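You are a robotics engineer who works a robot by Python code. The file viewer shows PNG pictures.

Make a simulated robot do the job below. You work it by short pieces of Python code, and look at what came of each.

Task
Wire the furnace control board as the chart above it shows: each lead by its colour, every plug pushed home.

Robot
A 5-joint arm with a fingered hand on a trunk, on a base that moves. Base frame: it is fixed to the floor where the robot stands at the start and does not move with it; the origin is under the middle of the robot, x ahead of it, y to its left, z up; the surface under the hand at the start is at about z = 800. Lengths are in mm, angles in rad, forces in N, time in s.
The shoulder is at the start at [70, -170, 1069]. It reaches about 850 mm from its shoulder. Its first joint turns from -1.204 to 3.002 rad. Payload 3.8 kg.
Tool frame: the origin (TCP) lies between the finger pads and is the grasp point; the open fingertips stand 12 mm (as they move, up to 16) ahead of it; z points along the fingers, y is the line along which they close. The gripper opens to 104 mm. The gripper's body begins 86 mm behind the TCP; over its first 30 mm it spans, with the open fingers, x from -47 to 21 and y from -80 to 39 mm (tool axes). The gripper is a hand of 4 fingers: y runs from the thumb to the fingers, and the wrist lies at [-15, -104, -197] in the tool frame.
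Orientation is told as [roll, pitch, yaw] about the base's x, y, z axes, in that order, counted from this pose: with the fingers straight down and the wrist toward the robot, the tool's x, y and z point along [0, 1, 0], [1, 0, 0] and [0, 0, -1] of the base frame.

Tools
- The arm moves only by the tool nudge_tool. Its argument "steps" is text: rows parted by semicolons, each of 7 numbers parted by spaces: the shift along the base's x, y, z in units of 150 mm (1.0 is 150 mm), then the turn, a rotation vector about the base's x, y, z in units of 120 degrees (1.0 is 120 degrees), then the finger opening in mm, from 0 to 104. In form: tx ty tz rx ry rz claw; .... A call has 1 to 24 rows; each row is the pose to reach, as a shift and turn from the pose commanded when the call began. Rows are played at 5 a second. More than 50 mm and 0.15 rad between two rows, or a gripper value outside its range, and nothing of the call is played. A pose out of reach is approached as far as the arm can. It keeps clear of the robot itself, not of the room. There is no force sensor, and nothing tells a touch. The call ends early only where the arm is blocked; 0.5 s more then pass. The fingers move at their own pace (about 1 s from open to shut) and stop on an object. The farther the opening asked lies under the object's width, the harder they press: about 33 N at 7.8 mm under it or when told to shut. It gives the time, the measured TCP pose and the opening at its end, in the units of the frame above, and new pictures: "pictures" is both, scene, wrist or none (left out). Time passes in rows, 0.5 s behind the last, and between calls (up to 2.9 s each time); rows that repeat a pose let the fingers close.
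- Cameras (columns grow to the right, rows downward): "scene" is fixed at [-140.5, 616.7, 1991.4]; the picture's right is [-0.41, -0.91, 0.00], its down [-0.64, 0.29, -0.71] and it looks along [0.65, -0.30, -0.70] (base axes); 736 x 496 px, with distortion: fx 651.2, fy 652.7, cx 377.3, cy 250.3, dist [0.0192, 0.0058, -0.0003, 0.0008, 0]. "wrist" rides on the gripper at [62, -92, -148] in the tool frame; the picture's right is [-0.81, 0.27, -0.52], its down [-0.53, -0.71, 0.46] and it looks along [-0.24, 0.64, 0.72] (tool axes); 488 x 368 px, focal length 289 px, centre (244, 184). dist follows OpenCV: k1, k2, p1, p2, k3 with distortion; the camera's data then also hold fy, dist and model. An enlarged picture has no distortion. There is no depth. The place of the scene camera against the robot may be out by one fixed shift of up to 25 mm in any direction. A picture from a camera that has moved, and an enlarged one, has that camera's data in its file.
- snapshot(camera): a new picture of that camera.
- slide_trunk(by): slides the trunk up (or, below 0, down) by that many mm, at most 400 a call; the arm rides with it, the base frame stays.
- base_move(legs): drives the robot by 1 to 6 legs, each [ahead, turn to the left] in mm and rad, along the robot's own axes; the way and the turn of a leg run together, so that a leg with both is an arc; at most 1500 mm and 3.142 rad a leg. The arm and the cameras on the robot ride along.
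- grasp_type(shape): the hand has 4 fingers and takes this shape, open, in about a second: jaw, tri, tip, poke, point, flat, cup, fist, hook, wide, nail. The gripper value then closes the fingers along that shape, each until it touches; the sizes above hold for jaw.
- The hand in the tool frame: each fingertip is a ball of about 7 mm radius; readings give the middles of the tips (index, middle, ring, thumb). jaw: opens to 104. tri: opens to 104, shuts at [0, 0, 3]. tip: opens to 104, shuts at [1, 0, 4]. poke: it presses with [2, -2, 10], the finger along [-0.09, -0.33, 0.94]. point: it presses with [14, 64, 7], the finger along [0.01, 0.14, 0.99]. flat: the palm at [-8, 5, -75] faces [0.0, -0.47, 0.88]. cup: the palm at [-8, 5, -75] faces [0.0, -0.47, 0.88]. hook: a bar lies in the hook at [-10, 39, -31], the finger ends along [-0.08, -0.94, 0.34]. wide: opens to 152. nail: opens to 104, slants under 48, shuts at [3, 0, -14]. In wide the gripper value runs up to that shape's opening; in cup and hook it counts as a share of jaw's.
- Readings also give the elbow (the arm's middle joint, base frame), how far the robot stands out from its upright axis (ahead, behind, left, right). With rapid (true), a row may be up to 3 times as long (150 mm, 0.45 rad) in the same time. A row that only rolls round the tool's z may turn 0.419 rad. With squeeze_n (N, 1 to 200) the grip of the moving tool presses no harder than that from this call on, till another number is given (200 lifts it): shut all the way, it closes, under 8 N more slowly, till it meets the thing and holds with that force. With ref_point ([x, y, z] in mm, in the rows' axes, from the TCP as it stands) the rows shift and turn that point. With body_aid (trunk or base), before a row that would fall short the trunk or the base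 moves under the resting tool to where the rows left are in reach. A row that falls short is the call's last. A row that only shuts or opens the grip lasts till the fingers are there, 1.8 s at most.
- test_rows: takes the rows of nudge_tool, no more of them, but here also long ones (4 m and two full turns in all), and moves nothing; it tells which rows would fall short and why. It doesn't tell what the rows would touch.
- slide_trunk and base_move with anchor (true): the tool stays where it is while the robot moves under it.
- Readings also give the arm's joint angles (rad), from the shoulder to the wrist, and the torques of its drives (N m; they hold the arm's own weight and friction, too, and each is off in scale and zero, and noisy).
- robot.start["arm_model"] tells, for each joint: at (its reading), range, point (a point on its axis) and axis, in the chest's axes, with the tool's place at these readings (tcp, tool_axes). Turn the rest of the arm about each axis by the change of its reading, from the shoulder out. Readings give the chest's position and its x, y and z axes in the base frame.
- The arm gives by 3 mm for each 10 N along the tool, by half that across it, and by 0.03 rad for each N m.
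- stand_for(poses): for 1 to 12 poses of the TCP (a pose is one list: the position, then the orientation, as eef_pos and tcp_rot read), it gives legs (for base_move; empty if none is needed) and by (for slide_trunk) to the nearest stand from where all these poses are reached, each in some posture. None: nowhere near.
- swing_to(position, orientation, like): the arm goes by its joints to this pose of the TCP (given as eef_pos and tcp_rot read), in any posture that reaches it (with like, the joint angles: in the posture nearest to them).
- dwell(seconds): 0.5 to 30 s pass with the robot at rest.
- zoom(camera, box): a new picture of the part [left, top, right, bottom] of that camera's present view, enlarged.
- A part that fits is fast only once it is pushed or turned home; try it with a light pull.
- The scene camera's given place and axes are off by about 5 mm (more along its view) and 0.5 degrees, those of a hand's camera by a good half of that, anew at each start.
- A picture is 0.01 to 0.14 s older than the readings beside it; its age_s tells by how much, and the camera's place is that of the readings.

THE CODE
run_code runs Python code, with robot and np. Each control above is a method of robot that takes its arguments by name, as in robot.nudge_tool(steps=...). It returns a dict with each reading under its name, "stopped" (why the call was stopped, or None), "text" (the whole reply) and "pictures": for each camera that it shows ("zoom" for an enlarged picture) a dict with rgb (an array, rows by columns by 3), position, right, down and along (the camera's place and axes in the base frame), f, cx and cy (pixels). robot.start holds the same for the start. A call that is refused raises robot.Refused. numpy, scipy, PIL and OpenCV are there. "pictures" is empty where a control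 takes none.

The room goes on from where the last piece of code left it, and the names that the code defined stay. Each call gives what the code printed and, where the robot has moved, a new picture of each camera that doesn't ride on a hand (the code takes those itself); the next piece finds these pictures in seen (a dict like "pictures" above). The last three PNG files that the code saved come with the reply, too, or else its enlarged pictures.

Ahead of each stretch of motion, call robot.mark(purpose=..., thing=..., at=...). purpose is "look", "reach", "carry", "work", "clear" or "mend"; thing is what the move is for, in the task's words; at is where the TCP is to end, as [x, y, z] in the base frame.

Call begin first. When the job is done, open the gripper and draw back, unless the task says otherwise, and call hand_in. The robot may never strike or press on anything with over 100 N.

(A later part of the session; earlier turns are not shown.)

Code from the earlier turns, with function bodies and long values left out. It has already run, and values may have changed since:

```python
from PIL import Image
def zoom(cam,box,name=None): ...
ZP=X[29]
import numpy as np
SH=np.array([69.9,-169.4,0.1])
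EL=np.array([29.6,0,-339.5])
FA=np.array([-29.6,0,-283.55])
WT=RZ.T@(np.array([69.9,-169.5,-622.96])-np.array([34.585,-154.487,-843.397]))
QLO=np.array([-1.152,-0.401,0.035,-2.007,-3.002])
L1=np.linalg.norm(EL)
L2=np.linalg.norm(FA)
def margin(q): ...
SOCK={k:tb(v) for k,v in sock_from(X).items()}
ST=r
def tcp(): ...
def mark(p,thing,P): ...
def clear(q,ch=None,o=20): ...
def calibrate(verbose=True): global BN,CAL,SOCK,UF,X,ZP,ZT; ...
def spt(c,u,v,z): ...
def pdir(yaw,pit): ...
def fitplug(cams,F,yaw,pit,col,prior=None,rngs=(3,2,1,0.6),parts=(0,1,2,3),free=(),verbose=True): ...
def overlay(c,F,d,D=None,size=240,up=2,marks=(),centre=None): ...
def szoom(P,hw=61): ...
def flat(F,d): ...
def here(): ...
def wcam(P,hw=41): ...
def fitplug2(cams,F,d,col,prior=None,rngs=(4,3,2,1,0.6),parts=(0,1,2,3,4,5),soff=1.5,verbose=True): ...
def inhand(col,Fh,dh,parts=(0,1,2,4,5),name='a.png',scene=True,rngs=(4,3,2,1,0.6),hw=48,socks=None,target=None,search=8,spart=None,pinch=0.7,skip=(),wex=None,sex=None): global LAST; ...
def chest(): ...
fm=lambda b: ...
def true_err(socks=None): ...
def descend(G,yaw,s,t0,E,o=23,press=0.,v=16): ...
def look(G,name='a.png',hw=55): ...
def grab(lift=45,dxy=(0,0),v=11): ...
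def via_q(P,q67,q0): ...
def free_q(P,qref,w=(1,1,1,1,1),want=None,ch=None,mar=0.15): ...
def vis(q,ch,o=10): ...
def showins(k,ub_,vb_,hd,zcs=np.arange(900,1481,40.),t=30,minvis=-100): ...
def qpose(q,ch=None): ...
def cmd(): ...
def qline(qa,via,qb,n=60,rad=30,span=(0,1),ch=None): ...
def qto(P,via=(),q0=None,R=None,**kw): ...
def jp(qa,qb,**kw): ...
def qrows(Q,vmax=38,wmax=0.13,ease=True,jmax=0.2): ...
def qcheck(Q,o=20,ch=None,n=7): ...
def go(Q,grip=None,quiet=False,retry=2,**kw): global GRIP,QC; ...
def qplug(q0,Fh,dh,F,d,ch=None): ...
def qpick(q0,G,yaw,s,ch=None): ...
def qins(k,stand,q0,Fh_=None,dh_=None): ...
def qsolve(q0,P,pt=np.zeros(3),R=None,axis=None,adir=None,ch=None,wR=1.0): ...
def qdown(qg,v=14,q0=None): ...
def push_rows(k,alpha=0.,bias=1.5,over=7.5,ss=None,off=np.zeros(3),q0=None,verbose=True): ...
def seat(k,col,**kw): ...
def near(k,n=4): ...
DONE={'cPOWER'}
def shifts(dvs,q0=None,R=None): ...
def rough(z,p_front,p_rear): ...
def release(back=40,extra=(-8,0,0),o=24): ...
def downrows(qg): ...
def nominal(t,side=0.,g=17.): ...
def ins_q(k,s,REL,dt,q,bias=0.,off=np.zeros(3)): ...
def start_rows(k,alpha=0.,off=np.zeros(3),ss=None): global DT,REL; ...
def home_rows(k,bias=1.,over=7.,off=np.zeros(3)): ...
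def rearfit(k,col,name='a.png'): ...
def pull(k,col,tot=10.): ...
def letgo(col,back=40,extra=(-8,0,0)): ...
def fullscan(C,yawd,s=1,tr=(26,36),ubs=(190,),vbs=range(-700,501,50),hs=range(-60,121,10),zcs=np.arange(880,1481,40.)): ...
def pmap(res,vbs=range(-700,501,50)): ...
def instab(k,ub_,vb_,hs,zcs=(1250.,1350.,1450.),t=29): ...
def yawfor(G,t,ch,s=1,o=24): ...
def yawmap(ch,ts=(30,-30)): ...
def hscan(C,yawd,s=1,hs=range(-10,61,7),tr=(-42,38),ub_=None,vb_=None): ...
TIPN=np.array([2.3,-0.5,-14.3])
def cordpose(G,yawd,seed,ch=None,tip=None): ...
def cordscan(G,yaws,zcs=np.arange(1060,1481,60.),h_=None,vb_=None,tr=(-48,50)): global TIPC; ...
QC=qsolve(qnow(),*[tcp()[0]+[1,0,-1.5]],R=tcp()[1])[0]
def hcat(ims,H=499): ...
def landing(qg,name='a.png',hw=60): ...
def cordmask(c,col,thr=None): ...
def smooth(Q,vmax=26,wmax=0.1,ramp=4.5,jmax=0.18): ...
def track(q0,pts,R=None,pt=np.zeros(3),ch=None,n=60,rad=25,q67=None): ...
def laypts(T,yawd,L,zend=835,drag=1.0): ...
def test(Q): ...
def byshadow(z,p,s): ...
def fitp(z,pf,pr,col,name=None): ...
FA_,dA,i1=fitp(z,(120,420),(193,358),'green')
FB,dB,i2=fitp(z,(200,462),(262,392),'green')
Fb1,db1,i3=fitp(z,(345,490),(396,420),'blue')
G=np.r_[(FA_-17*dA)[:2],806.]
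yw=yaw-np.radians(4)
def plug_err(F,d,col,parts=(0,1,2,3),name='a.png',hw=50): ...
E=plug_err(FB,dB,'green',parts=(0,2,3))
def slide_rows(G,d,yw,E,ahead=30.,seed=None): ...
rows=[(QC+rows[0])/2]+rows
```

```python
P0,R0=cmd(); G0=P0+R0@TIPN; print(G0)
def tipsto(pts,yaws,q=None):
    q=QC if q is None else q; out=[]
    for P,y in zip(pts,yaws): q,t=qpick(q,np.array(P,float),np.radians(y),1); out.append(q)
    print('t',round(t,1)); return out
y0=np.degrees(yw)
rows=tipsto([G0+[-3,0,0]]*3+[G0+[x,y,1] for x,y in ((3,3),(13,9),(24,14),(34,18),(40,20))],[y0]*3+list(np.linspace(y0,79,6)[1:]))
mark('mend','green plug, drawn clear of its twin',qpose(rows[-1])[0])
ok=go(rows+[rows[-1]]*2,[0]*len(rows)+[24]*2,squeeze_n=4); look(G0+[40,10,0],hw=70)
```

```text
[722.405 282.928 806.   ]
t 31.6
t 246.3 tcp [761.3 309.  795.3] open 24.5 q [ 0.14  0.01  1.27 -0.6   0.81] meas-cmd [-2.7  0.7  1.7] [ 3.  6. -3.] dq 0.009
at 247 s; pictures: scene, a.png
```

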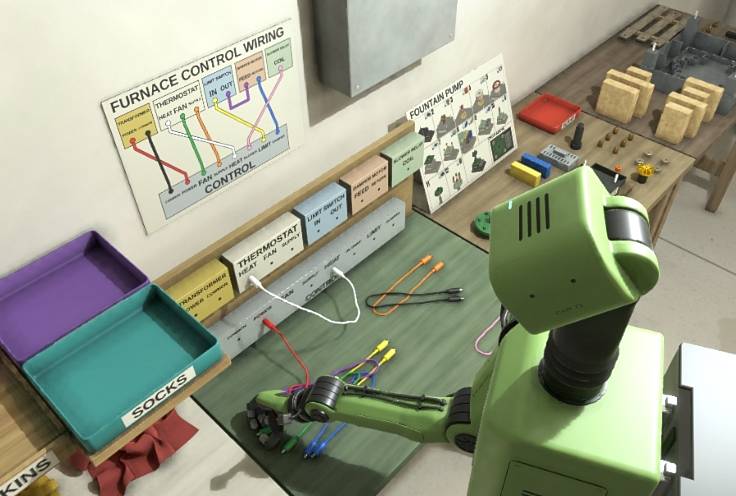

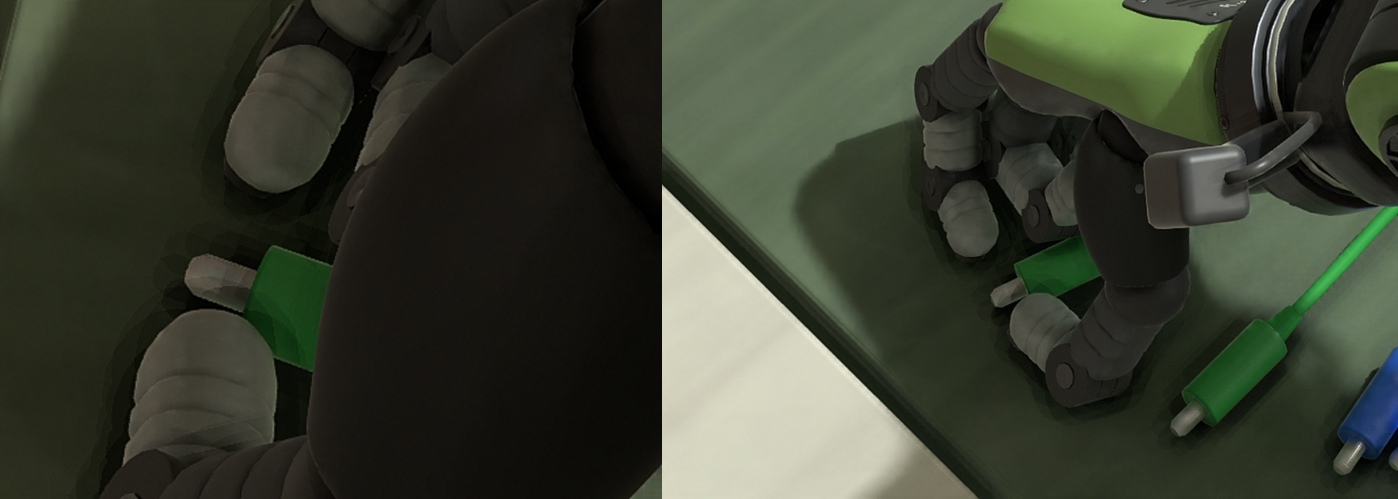

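```python
def lying(col,F,d,parts=(0,1,4,5),name='a.png'):
    c=wcam(F-3*d,48); cs=szoom(F-8*d)
    F2,d2=fitplug2([c,cs],F,d,col,flat,parts=parts,rngs=(5,3,2,1,0.6),soff=1.5)
    Image.fromarray(np.hstack([overlay(c,F2,d2,size=350,centre=F2-5*d2),overlay(cs,cs['F'],d2,size=175,up=4,centre=F2-5*d2)])).save(name)
    P,R=tcp(); print('in tool',(R.T@(F2-P)).round(1)); return F2,d2
P,R=tcp(); ft=np.array(ST['fingertips']); m=P+R@((ft[0]+ft[3])/2); print(m,P+R@ft[3])
F,d=lying('green',np.r_[m[:2]+[-5,-1],ZP],pdir(np.radians(72),0))
```

```text
[758.32  303.624 808.859] [738.865 306.522 809.23 ]
F [754.01 302.34 807.75] yaw,pitch [72.   0.5] scene off [0.55 0.68] sd [0.1  0.06 0.15] [0.4 0.5] n [23, 31] rms 0.91
in tool [ -0.2  -5.9 -14.7]
at 247 s; pictures: a.png
```

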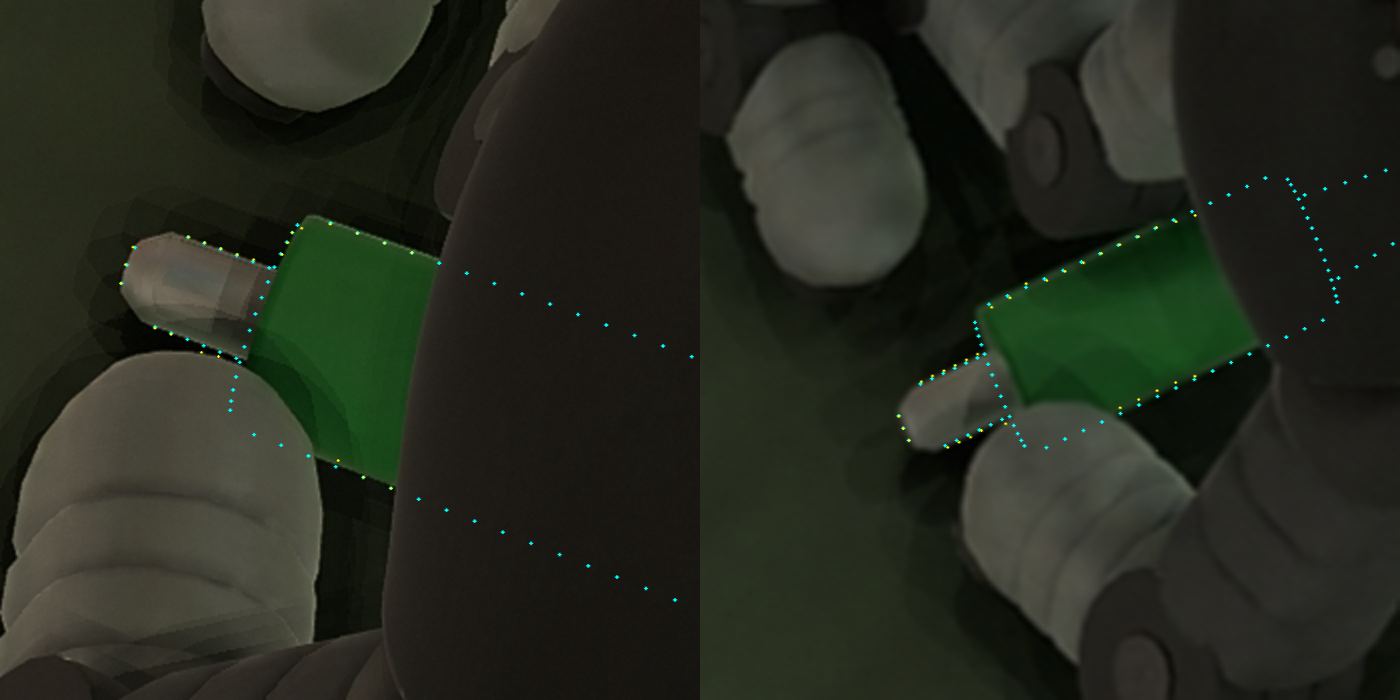

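```python
E=tcp()[0]-cmd()[0]; G=np.r_[(F-17*d-E)[:2],806.]; P0,R0=cmd(); G0=P0+R0@TIPN
rows=tipsto([G0+(G-G0)*[0.6,0.2,0]+[0,0,0.5],G0+(G-G0)*[0.9,0.65,0]+[0,0,0.5],G],[77.5,76,75]); qg=rows[-1]
print(np.sort(clear(qg,None,24)[:,0])[:5].round(1))
Fh,dh=nominal(29,0)
qb=qins('cFAN',22,np.array([0.5,0.3,1.1,-1.2,1.9])); Pb=qpose(qb)[0]; Pg=qpose(qg)[0]
Q=qline(qg,[Pg+[0,-5,45],[755,170,885],[770,30,922],[880,25,922],Pb+[-6,-4,22]],qb,n=140,rad=45,span=(0.08,0.75)); qcheck(Q,13,n=9)
print(qb.round(2),vis(qb,chest()),len(qrows(Q,30,0.12)))
ok=go(rows,24); look(G,hw=55)
```

```text
t 35.8
[-1.9 -1.9  3.7  4.7  5.9]
margins [1.07 0.21 0.63 0.46 0.74] clear {'table': (-1, 0), 'strip': (32, 0), 'dev': (34, 12), 'back': (74, 0)} path [(753, 291, 793), (753, 267, 843), (754, 214, 867), (756, 156, 887), (762, 100, 903), (775, 45, 917), (831, 27, 921), (883, 37, 905), (900, 65, 853)]
[ 0.45  0.38  1.05 -1.2   2.15] [4, 1, 5] 19
t 247.6 tcp [752.2 292.8 796.9] open 23.4 q [ 0.07  0.03  1.33 -0.55  0.91] meas-cmd [-1.4  1.3  3.8] [-9.  6.  3.] dq 0.021
at 248 s; pictures: scene, a.png
```

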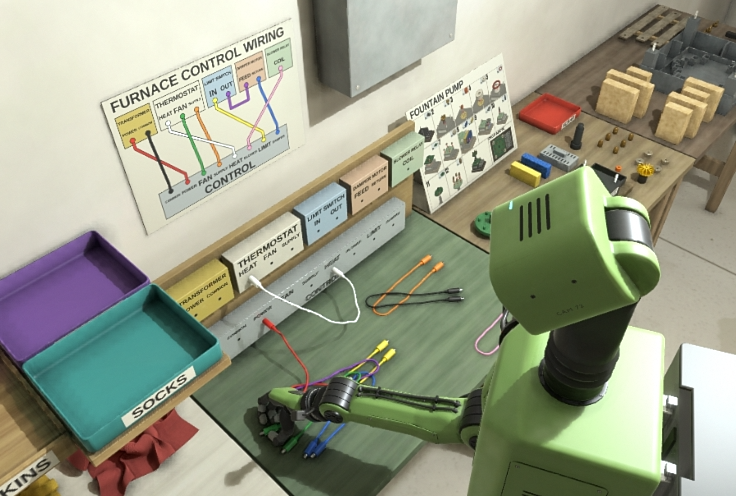

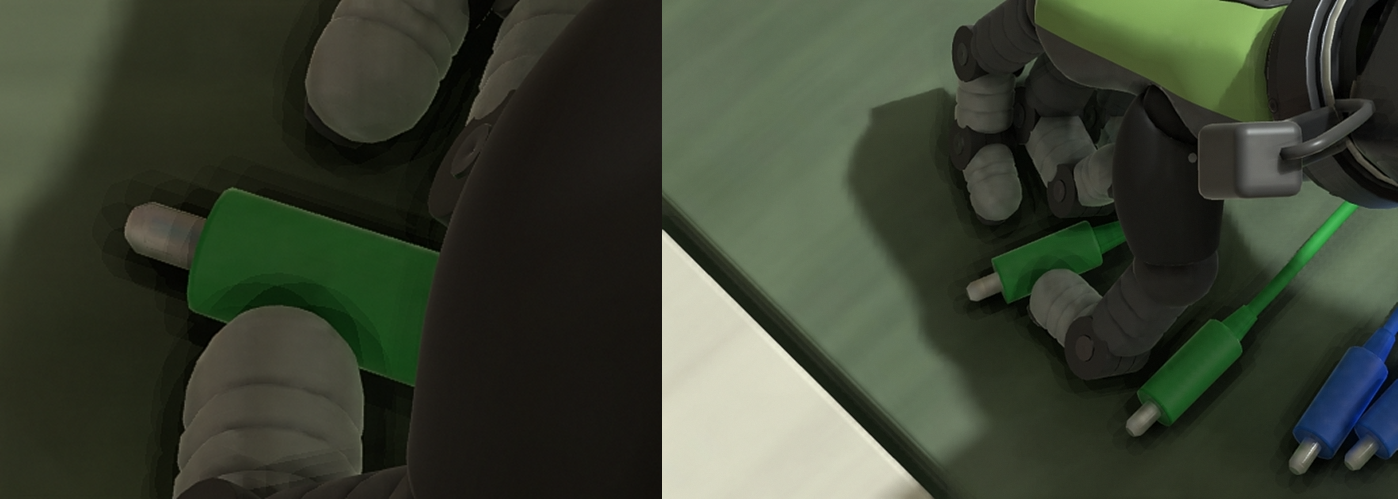

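```python
qg=shifts([-d*3+[-1.5,0.5,0]])[0]; Pg=qpose(qg)[0]
Q=qline(qg,[Pg+[0,-5,45],[755,170,885],[770,30,922],[880,25,922],Pb+[-6,-4,22]],qb,n=140,rad=45,span=(0.08,0.75))
def carry_rows(Q,v=30,w=0.12):
    P0=qpose(Q[0])[0]; i0=int(np.argmax([qpose(q)[0][2]>P0[2]+11 for q in Q]))
    return shifts([[0,0,4],[0,0,11]],Q[0])+qrows(Q[i0:],v,w)
rows=carry_rows(Q,32); print(len(rows))
mark('carry','green plug to CONTROL FAN',Pb)
ok=go([qg]*4,[24,0,0,0],squeeze_n=5)
if 4<ST['opening']<9:
    ok=go(rows,0,squeeze_n=10)
    Fh1,dh1=inhand('green',Fh,dh,socks=['cFAN','cSUPPLY','cCOMMON','cBLOWER'],target='cFAN')
```

```text
20
t 249.7 tcp [749.5 289.1 795.8] open 5.2 q [ 0.06  0.04  1.35 -0.55  0.92] meas-cmd [-1.7 -0.1  2.8] [-6.  5.  1.] dq 0.021
t 254.9 tcp [898.1  66.  852.6] open 2.3 q [ 0.44  0.38  1.06 -1.21  2.16] meas-cmd [-2.1  0.8 -1. ] [ 2.  1. -5.] dq 0.007
cFAN off mm [ 0.36 -0.66] size mm [1.9 6.7] dist 180
cSUPPLY off mm [ 0.45 -0.75] size mm [1.7 6.8] dist 197
pose fix [ 0.25  0.68 -0.36] [0.1 0.1 0.6] rms 0.27 ['cFAN', 'cSUPPLY']
F [910.66  64.86 860.28] yaw,pitch [ 1.6 -0.5] scene off [ 0.93 -0.31] sd [0.08 0.05 0.5 ] [0.1 0.8] n [34, 21] rms 1.02
in hand [14.63 -1.94 -1.08] t 30.1 side -1.2 grip at -16.0 axis-tips [-2.3  1.9  4.1]
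pin tip - socket [-15.4    3.02  -4.52]  front face - socket [-23.99   2.78  -4.45]
at 255 s; pictures: scene, s.png, a.png
```

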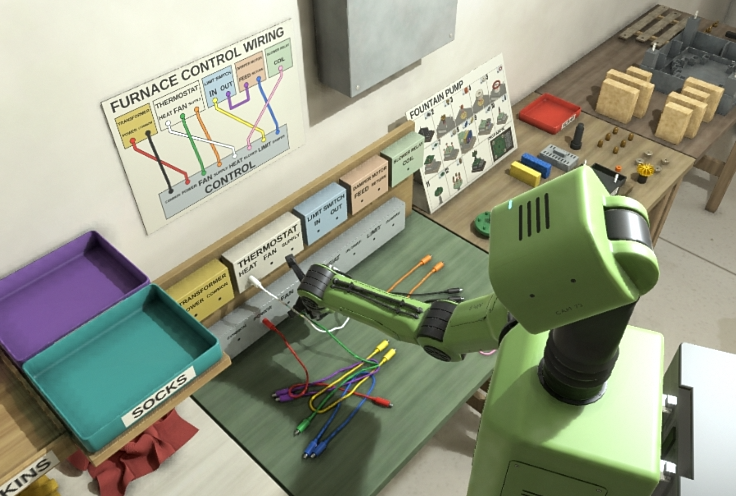

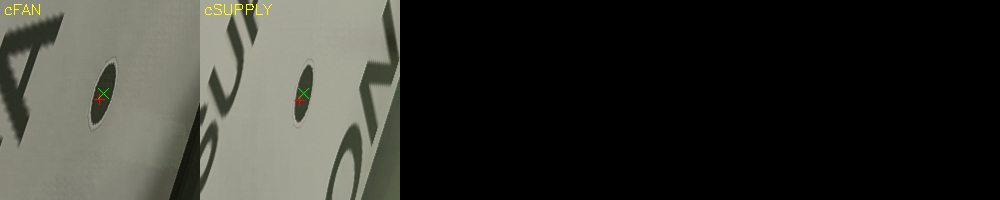

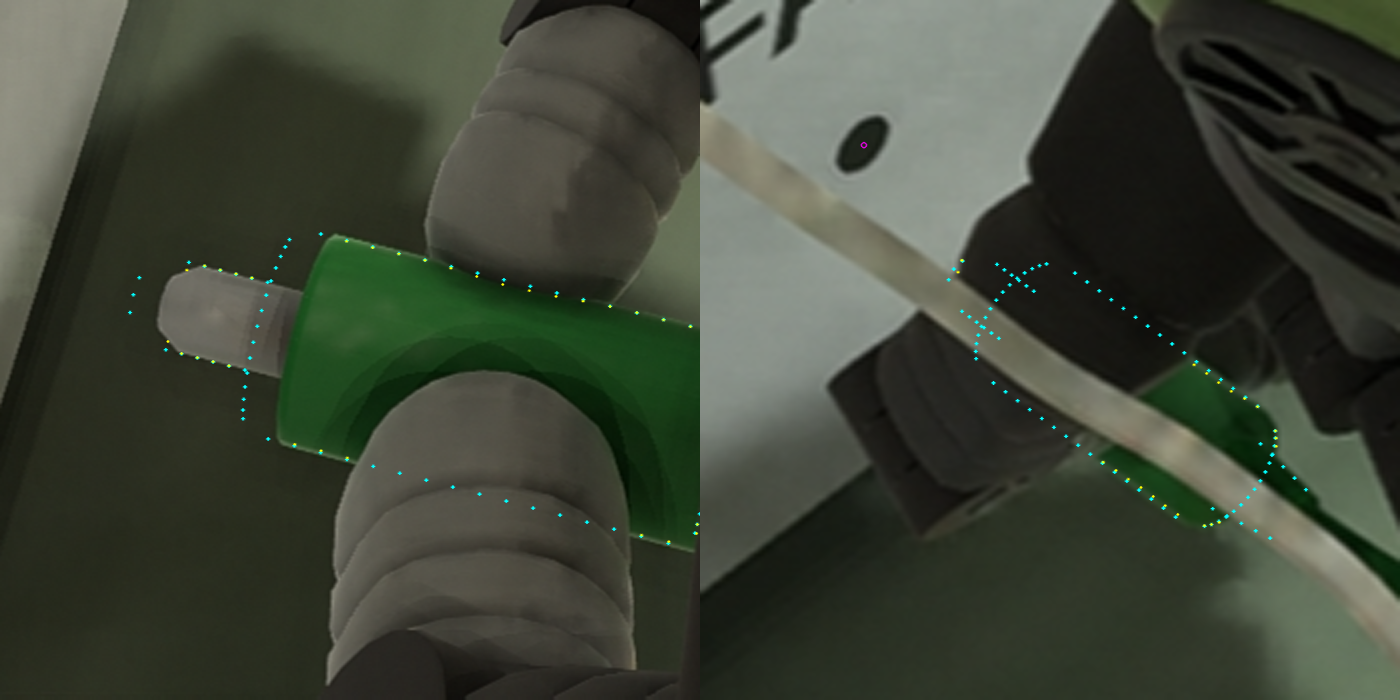

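```python
Fh1,dh1=inhand('green',Fh1-2.1*dh1,dh1,socks=['cFAN','cSUPPLY'],target='cFAN',rngs=(2,1.5,1,0.6),spart=(0,2,3)); print(ST['fingertips'])
```

```text
cFAN off mm [ 0.36 -0.66] size mm [1.9 6.7] dist 180
cSUPPLY off mm [ 0.45 -0.75] size mm [1.7 6.8] dist 197
pose fix [ 0.25  0.68 -0.36] [0.1 0.1 0.6] rms 0.27 ['cFAN', 'cSUPPLY']
F [908.24  65.03 862.98] yaw,pitch [1.5 1.2] scene off [-0.11 -0.31] sd [0.1  0.06 0.55] [0.2 0.9] n [41, 22] rms 0.87
in hand [13.65 -3.3  -4.3 ] t 28.5 side -1.8 grip at -13.5 axis-tips [-1.3  0.7  2.5]
pin tip - socket [-17.81   3.17  -1.56]  front face - socket [-26.41   2.94  -1.74]
[[3.7, 7.2, -12.0], [-7.8, -3.4, -57.0], [-24.9, -5.3, -64.5], [2.6, -14.3, -14.4]]
at 255 s; pictures: s.png, a.png
```

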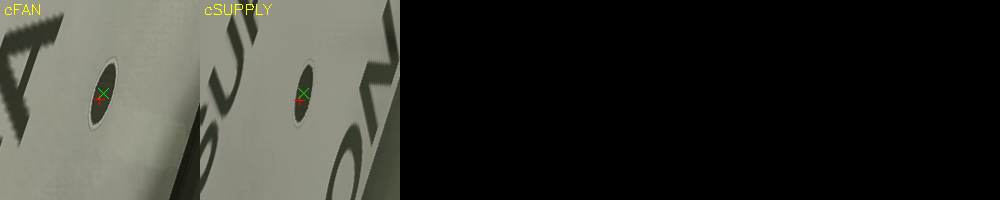

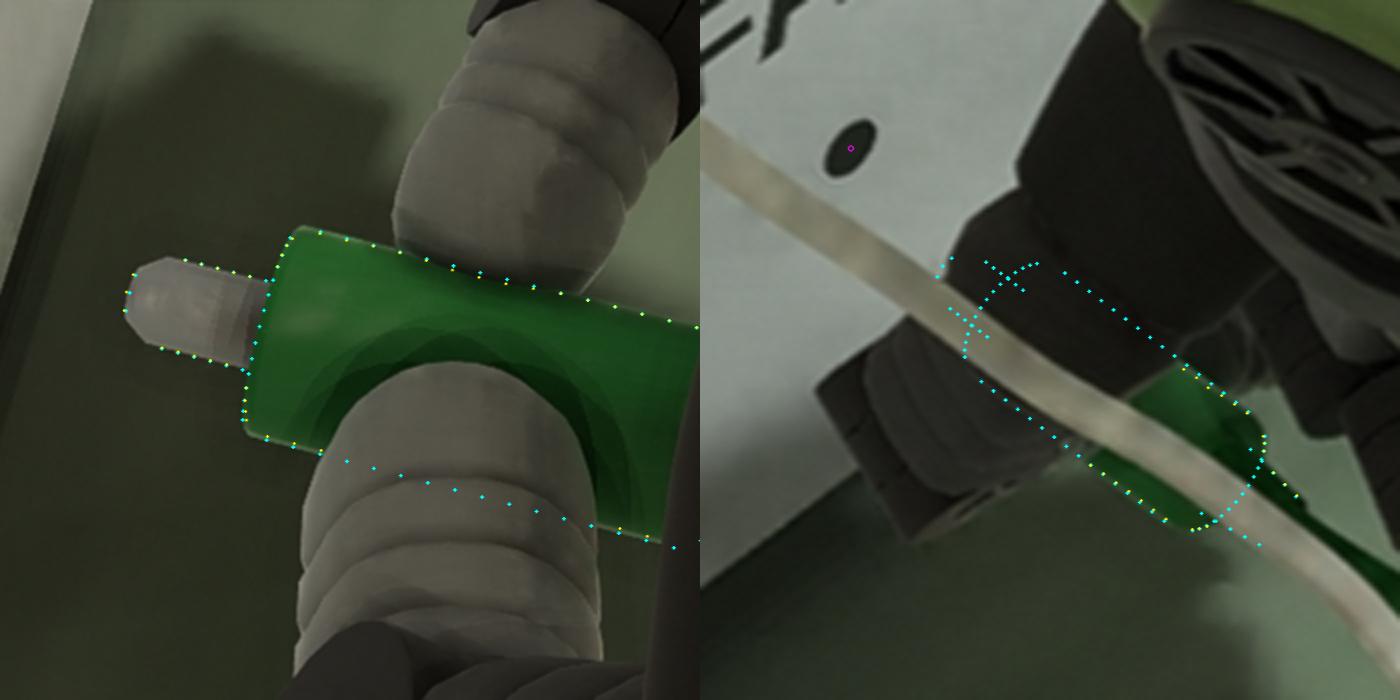

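```python
rows=start_rows('cFAN',0.5,off=np.array([0,0,0.3]))
mark('work','push green plug home in CONTROL FAN',qpose(rows[-1])[0]+BN*5)
ok=go(rows,0,squeeze_n=14); print(ST['joint torques'])
look(SOCK['cFAN']-BN*8,hw=45)
```

```text
Traceback (most recent call last):
  File "code144", line 1, in <module>
    rows=start_rows('cFAN',0.5,off=np.array([0,0,0.3]))
  File "code103", line 11, in start_rows
    print('at flush',clear_txt(ins_q(k,0,REL,DT,q),o=13),'margin',margin(np.array(rows)).min().round(2)); return rows
                                                                  ~~~~~~^^^^^^^^^^^^^^^^
ValueError: setting an array element with a sequence. The requested array has an inhomogeneous shape after 1 dimensions. The detected shape was (5,) + inhomogeneous part.
at 255 s; pictures: none, as the robot has not moved
```

```python
G0=np.arctan2(29.6,339.5)+np.arctan2(29.6,283.55); print(SH,EL,FA,WT,L1,L2,G0,QLO)
rows=start_rows('cFAN',0.5,off=np.array([0,0,0.3]))
mark('work','push green plug home in CONTROL FAN',qpose(rows[-1])[0]+BN*5)
ok=go(rows,0,squeeze_n=14); print(ST['joint torques'])
look(SOCK['cFAN']-BN*8,hw=45)
```

```text
[  69.9 -169.4    0.1] [  29.6    0.  -339.5] [ -29.6     0.   -283.55] [ -15.013 -104.476 -197.293] 340.78792525557594 285.0907969402029 0.19098114538646463 [-1.152 -0.175  0.035 -2.007 -3.002]
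at flush {'table': (52, 2), 'strip': (5, 1), 'dev': (6, 12), 'back': (47, 1), 'wall': (70, 1)} margin 0.53
t 256.8 tcp [916.7  62.8 855.8] open 2.3 q [ 0.53  0.38  0.92 -1.16  2.13] meas-cmd [-4.5  0.4  0. ] [0. 0. 0.] dq 0.02
[14.64, 7.8, -1.55, 6.59, -0.1, 1.04, 0.02]
at 257 s; pictures: scene, a.png
```

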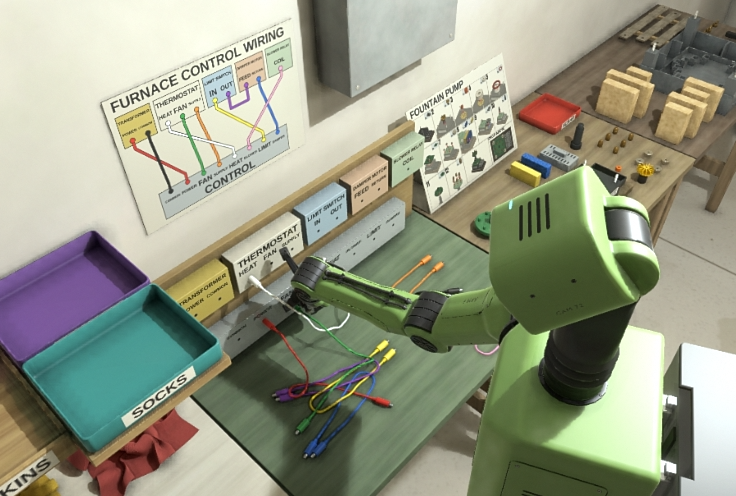

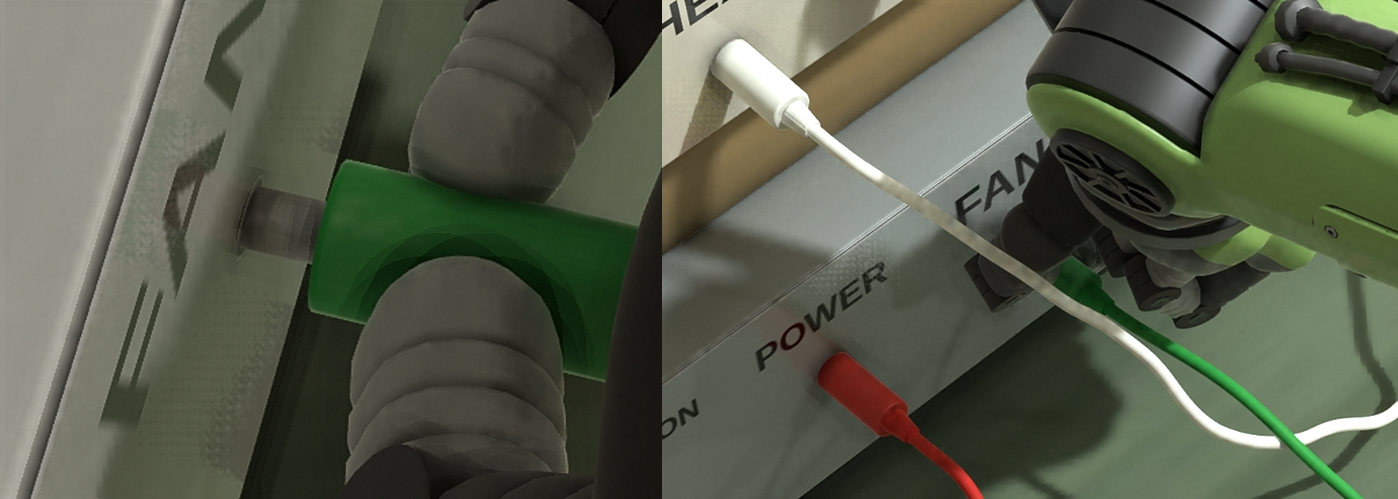

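```python
rows=home_rows('cFAN',bias=0.8,over=7)
ok=go(rows,0,squeeze_n=33); print(ST['joint torques'],ST['fingertips'])
look(SOCK['cFAN']-BN*8,hw=45,name='b.png'); g=rearfit('cFAN','green')[0]
```

```text
t 258.9 tcp [924.9  63.6 856.3] open 0.2 q [ 0.57  0.38  0.84 -1.12  2.12] meas-cmd [-8.6  1.3 -0.1] [ 0. -1. -4.] dq 0.038
[17.82, 10.63, -0.93, 7.9, -0.1, 2.18, 0.15] [[3.2, 7.8, -11.1], [-8.0, -3.6, -59.8], [-25.4, -3.8, -66.4], [0.6, -13.8, -13.8]]
cFAN front face - socket [-1.45  0.07 -0.05] n 18
at 259 s; pictures: scene, b.png, a.png
```

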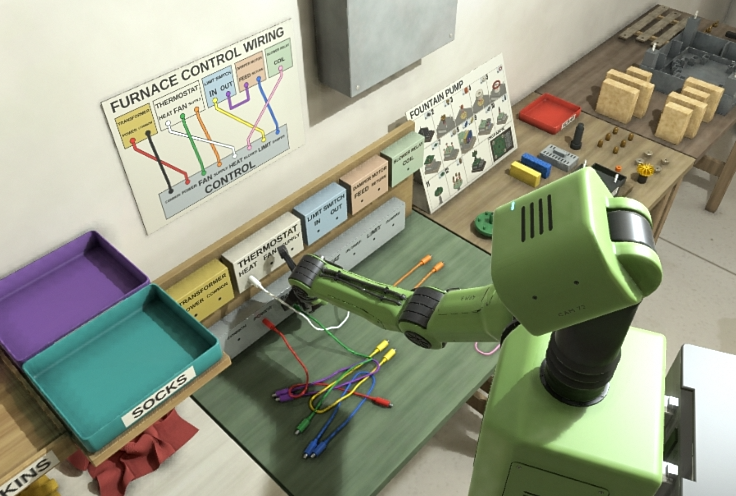

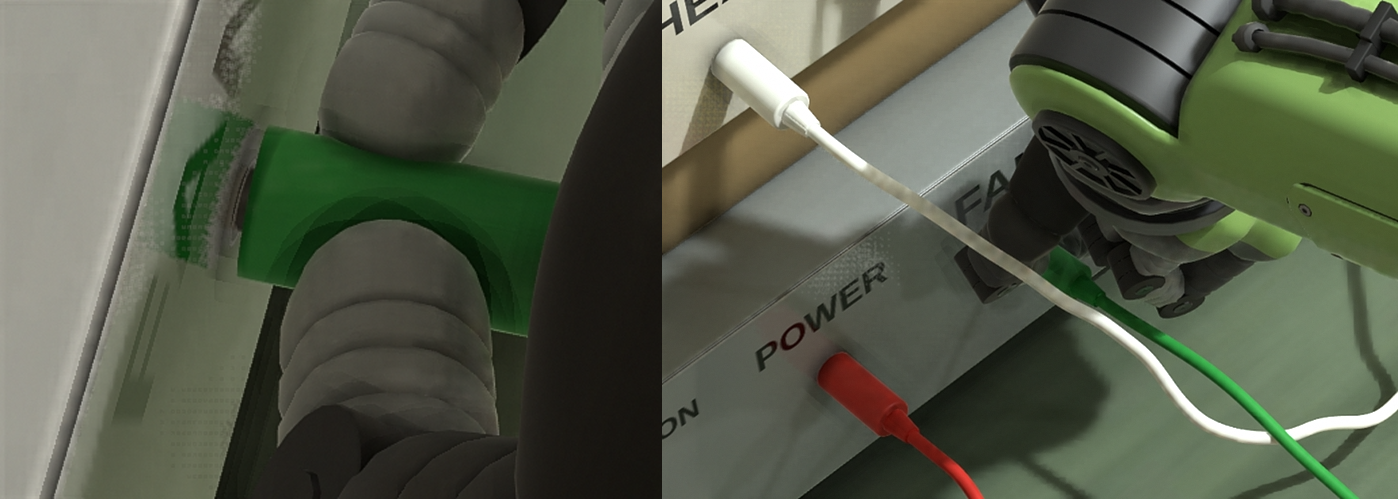

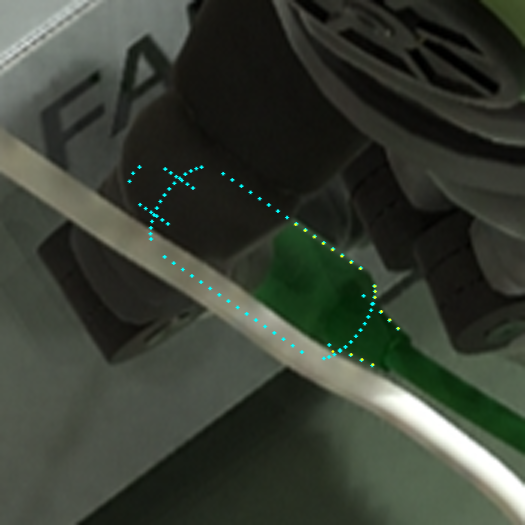

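```python
ok=go(shifts([BN*2,BN*4]),0); print(ST['joint torques'],ST['fingertips'])
look(SOCK['cFAN']-BN*8,hw=45,name='b.png'); g=rearfit('cFAN','green')[0]
```

```text
t 259.6 tcp [926.6  63.9 856.5] open 0.3 q [ 0.59  0.38  0.81 -1.11  2.11] meas-cmd [-10.9   1.5   0.1] [-3.  7. -2.] dq 0.042
[19.94, 13.7, -1.38, 9.29, -0.15, 3.46, 0.39] [[3.2, 7.8, -11.1], [-8.0, -3.6, -59.8], [-25.4, -3.8, -66.4], [-0.5, -12.6, -14.9]]
cFAN front face - socket [-0.7   0.21 -0.11] n 17
at 260 s; pictures: scene, b.png, a.png
```

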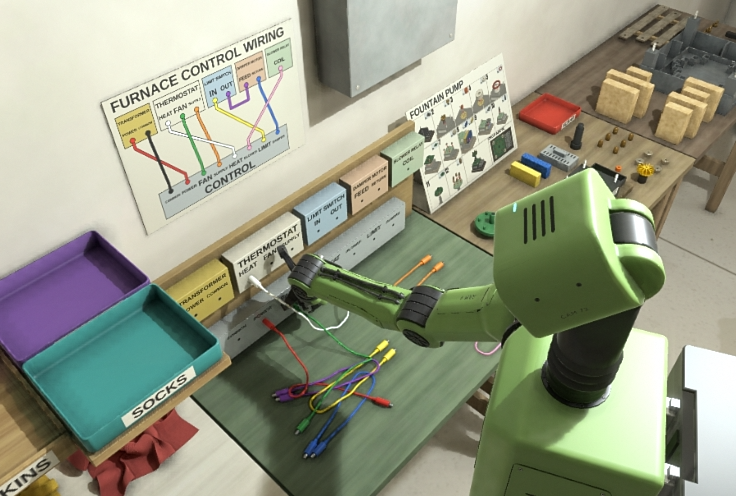

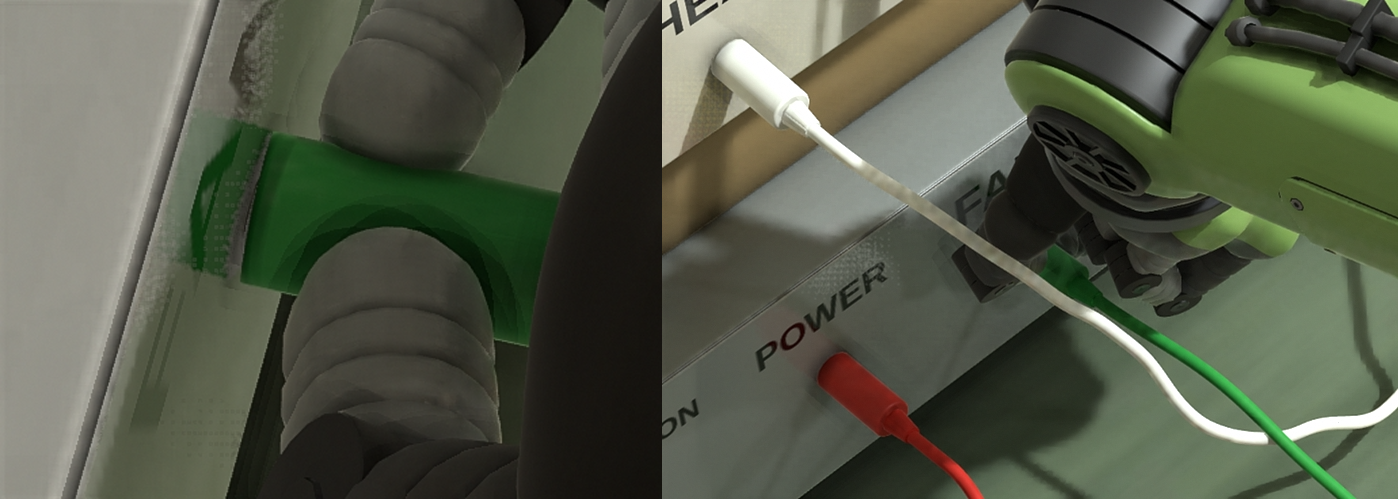

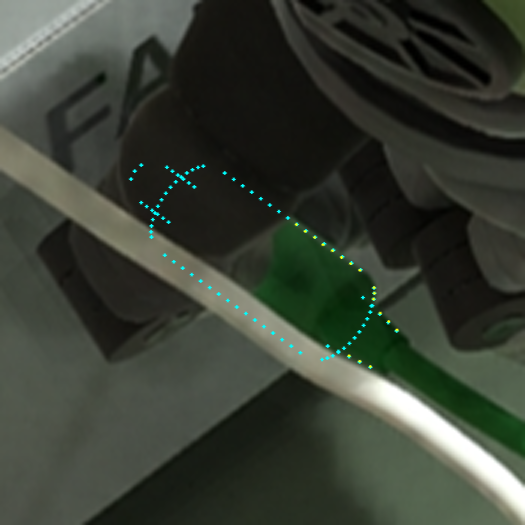

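```python
R=cmd()[1]; up=-R[:,2]-(-R[:,2]@BN)*BN; up/=np.linalg.norm(up)
ok=go(shifts([up*0.8+BN*0.5,up*1.6+BN*1]),0); print(ST['joint torques'],ST['fingertips'])
look(SOCK['cFAN']-BN*8,hw=45,name='b.png'); g=rearfit('cFAN','green')[0]
```

```text
t 260.1 tcp [926.7  63.9 856.6] open 0.3 q [ 0.59  0.38  0.81 -1.11  2.11] meas-cmd [-11.8   2.2  -1.2] [-2.  7. -4.] dq 0.047
[20.13, 13.92, -1.67, 9.33, -0.17, 3.65, 0.5] [[3.2, 7.8, -11.1], [-8.0, -3.6, -59.8], [-25.4, -3.8, -66.4], [-0.5, -12.6, -14.9]]
cFAN front face - socket [-0.58  0.16 -0.09] n 18
at 260 s; pictures: scene, b.png, a.png
```

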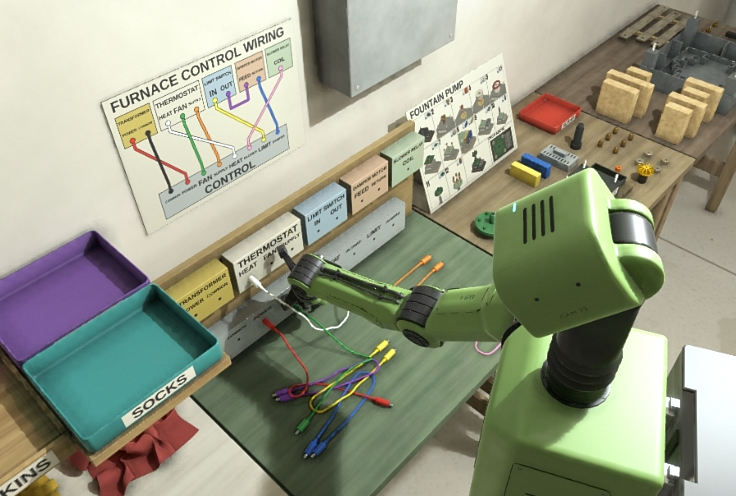

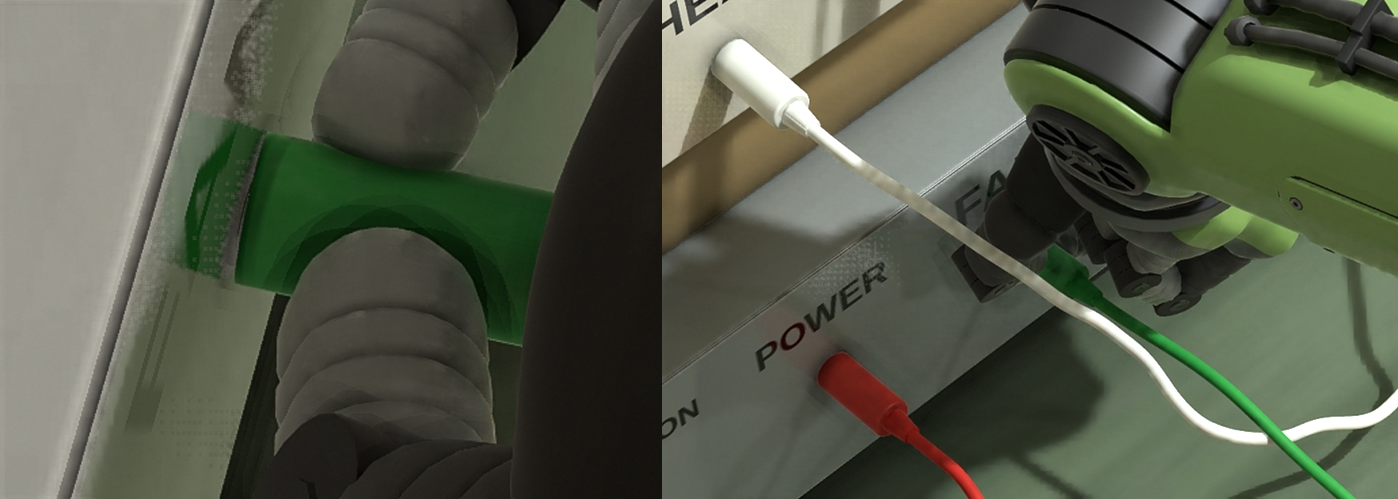

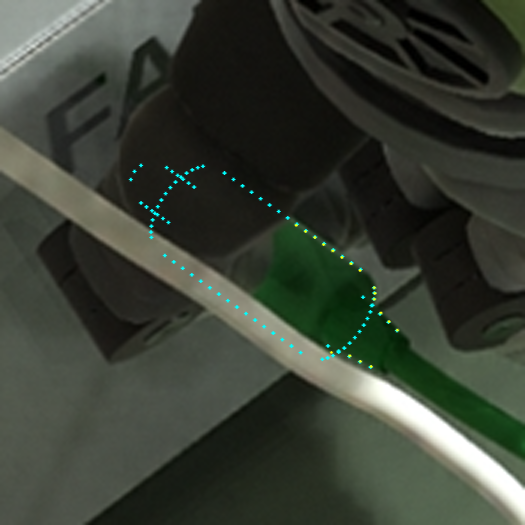

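```python
rows=shifts([-BN*x-up*min(1.6,x*0.4) for x in (4,8,11,13,15)])
mark('work','light pull on the green plug',qpose(rows[-1])[0])
ok=go(rows,0,squeeze_n=9); print(ST['joint torques'])
look(SOCK['cFAN']-BN*8,hw=45,name='b.png'); g=rearfit('cFAN','green')[0]
```

```text
t 261.6 tcp [924.3  62.7 857.9] open 1.1 q [ 0.55  0.38  0.9  -1.15  2.13] meas-cmd [0.8 0.4 1.5] [-1. -1. -3.] dq 0.011
[12.94, 8.3, -1.47, 5.34, -0.12, -0.05, -0.03]
cFAN front face - socket [ 1.2   0.09 -0.05] n 18
at 262 s; pictures: scene, b.png, a.png
```

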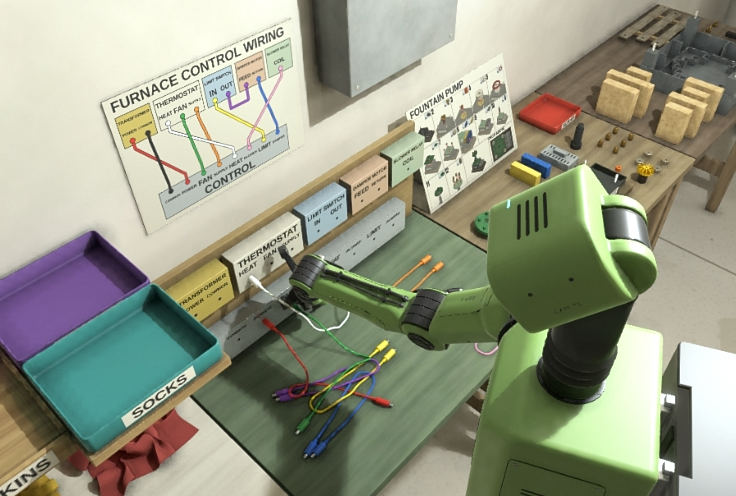

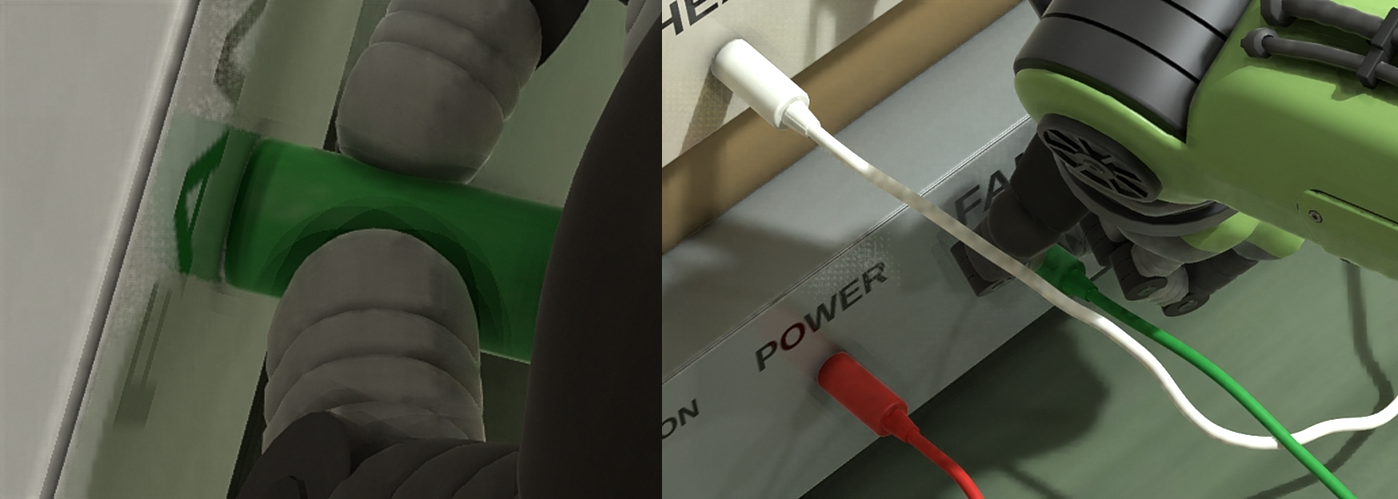

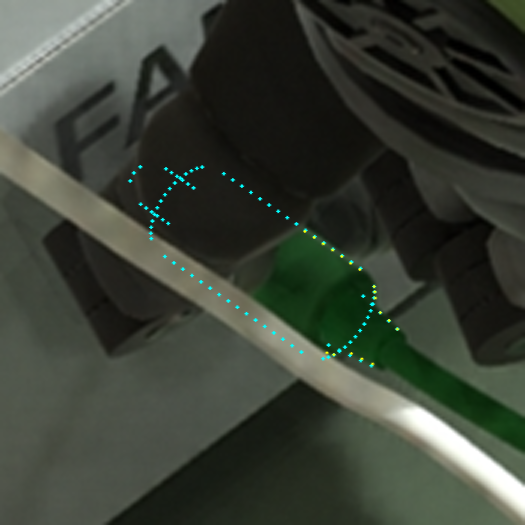

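```python
DONE.add('cFAN'); z=zoom('scene',[262,345,400,465],'b.png')
```

```text
at 262 s; pictures: b.png
```

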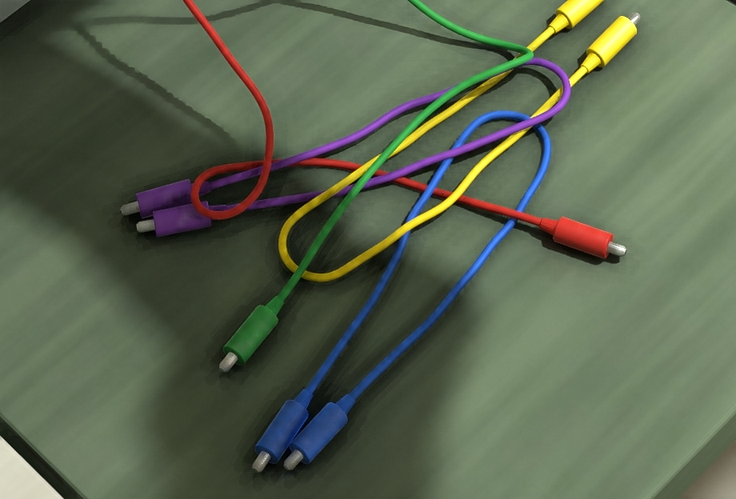

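```python
F,d,im=fitp(z,(235,354),(268,313),'green','a.png'); yaw=np.arctan2(d[1],d[0]); G=np.r_[(F-17*d)[:2],806.]
for dy in (0,-5,-10,-15):
    q,t=qpick(np.array([0.1,0.03,1.4,-0.7,0.5]),G,yaw+np.radians(dy),1); print(dy,q.round(2),round(t,1))
ub,vb,h,zc=here()
for t in (25,18,12): showins('hFAN',ub,vb,np.degrees(h),zcs=[zc],t=t)
print([spt(z,*p,803).round(0) for p in [(310,392),(340,345),(375,295),(300,275),(280,250),(345,275)]])
```

```text
F [700.687 246.003 807.645] yaw,pitch [100.3   0.1] [] sd [0.13 0.09 0.17] [0.4 0.6] n [53] rms 0.81
0 [-0.01  0.08  1.56 -0.9   0.31] 6.4
-5 [-0.02  0.08  1.56 -0.88  0.43] 10.3
-10 [-0.04  0.09  1.57 -0.84  0.54] 14.5
-15 [-0.06  0.09  1.56 -0.79  0.66] 19.2
   zc 1360 roll 25 br 0 mar 0.33 [ 0.63  0.39  1.3  -1.68  2.04] vis [0, 2, 5] {'dev': 13}
   zc 1360 roll 24 br 0 mar 0.27 [ 0.7   0.39  1.2  -1.74  1.93] vis [-3, 4, 5] {'dev': 12}
   zc 1360 roll 23 br 0 mar 0.23 [ 0.77  0.38  1.09 -1.77  1.85] vis [-7, 4, 6] {'dev': 11}
[array([661., 232., 803.]), array([669., 205., 803.]), array([677., 173., 803.]), array([712., 191., 803.]), array([730., 188., 803.]), array([696., 176., 803.])]
at 262 s; pictures: a.png
```

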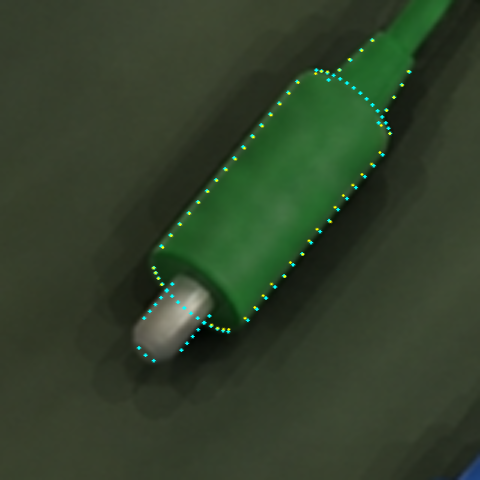

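```python
E=np.array([-1.8,0.5,0]); Ga=G-E+[2.5,0.5,0]
qh,t=qpick(np.array([0.,0.08,1.56,-0.9,0.4]),Ga+[0,0,32],np.radians(94),1); Ph=qpose(qh)[0]
qr=release(38,(-10,0,0)); Pr=qpose(qr)[0]
Q=qline(qr,[[870,30,925],[790,30,935],[715,190,895]],qh,n=100,rad=45,span=(0.25,0.95)); qcheck(Q,24)
down=tipsto([Ga+[0,0,18],Ga+[0,0,9],Ga+[2,0,6],Ga+[8,1,5],Ga+[15,1.5,4],Ga+[21,2,2],Ga+[19,2,0],Ga+[17,2,0]],[94,94,93,91,89,87,86,86],qh)
mark('clear','green plug in CONTROL FAN',Pr)
ok=go([QC]+qrows(qline(QC,[],qr,n=15),18,0.1,ease=False),24)
mark('reach','second plug of the green lead',qpose(down[-1])[0])
ok=ok and go(qrows(Q,32,0.13,ease=False)+down,24)
look(G+[17,0,0],hw=60)
```

```text
margins [1.09 0.27 0.58 0.4  0.72] clear {'table': (30, 0), 'strip': (37, 1), 'dev': (39, 12), 'back': (79, 1)} path [(895, 47, 886), (854, 31, 924), (793, 41, 931), (761, 90, 919), (734, 147, 905), (714, 196, 877), (708, 229, 823)]
t 17.5
t 263.8 tcp [893.1  47.3 885.8] open 24.4 q [ 0.4   0.42  1.21 -1.34  2.18] meas-cmd [-2.2 -0.  -0.3] [ 0. -1. -4.] dq 0.012
t 267.4 tcp [725.7 164.4 902.6] open 24.4 q [-0.06  0.28  1.94 -1.29  1.11] meas-cmd [-3.   3.2  1.1] [-0.  8. -0.] dq 0.013
t 270.5 tcp [723.3 234.5 792.7] open 24.5 q [ 0.01  0.1   1.51 -0.82  0.64] meas-cmd [-2.4  1.1  1. ] [ 0.  7. -2.] dq 0.014
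at 271 s; pictures: scene, a.png
```

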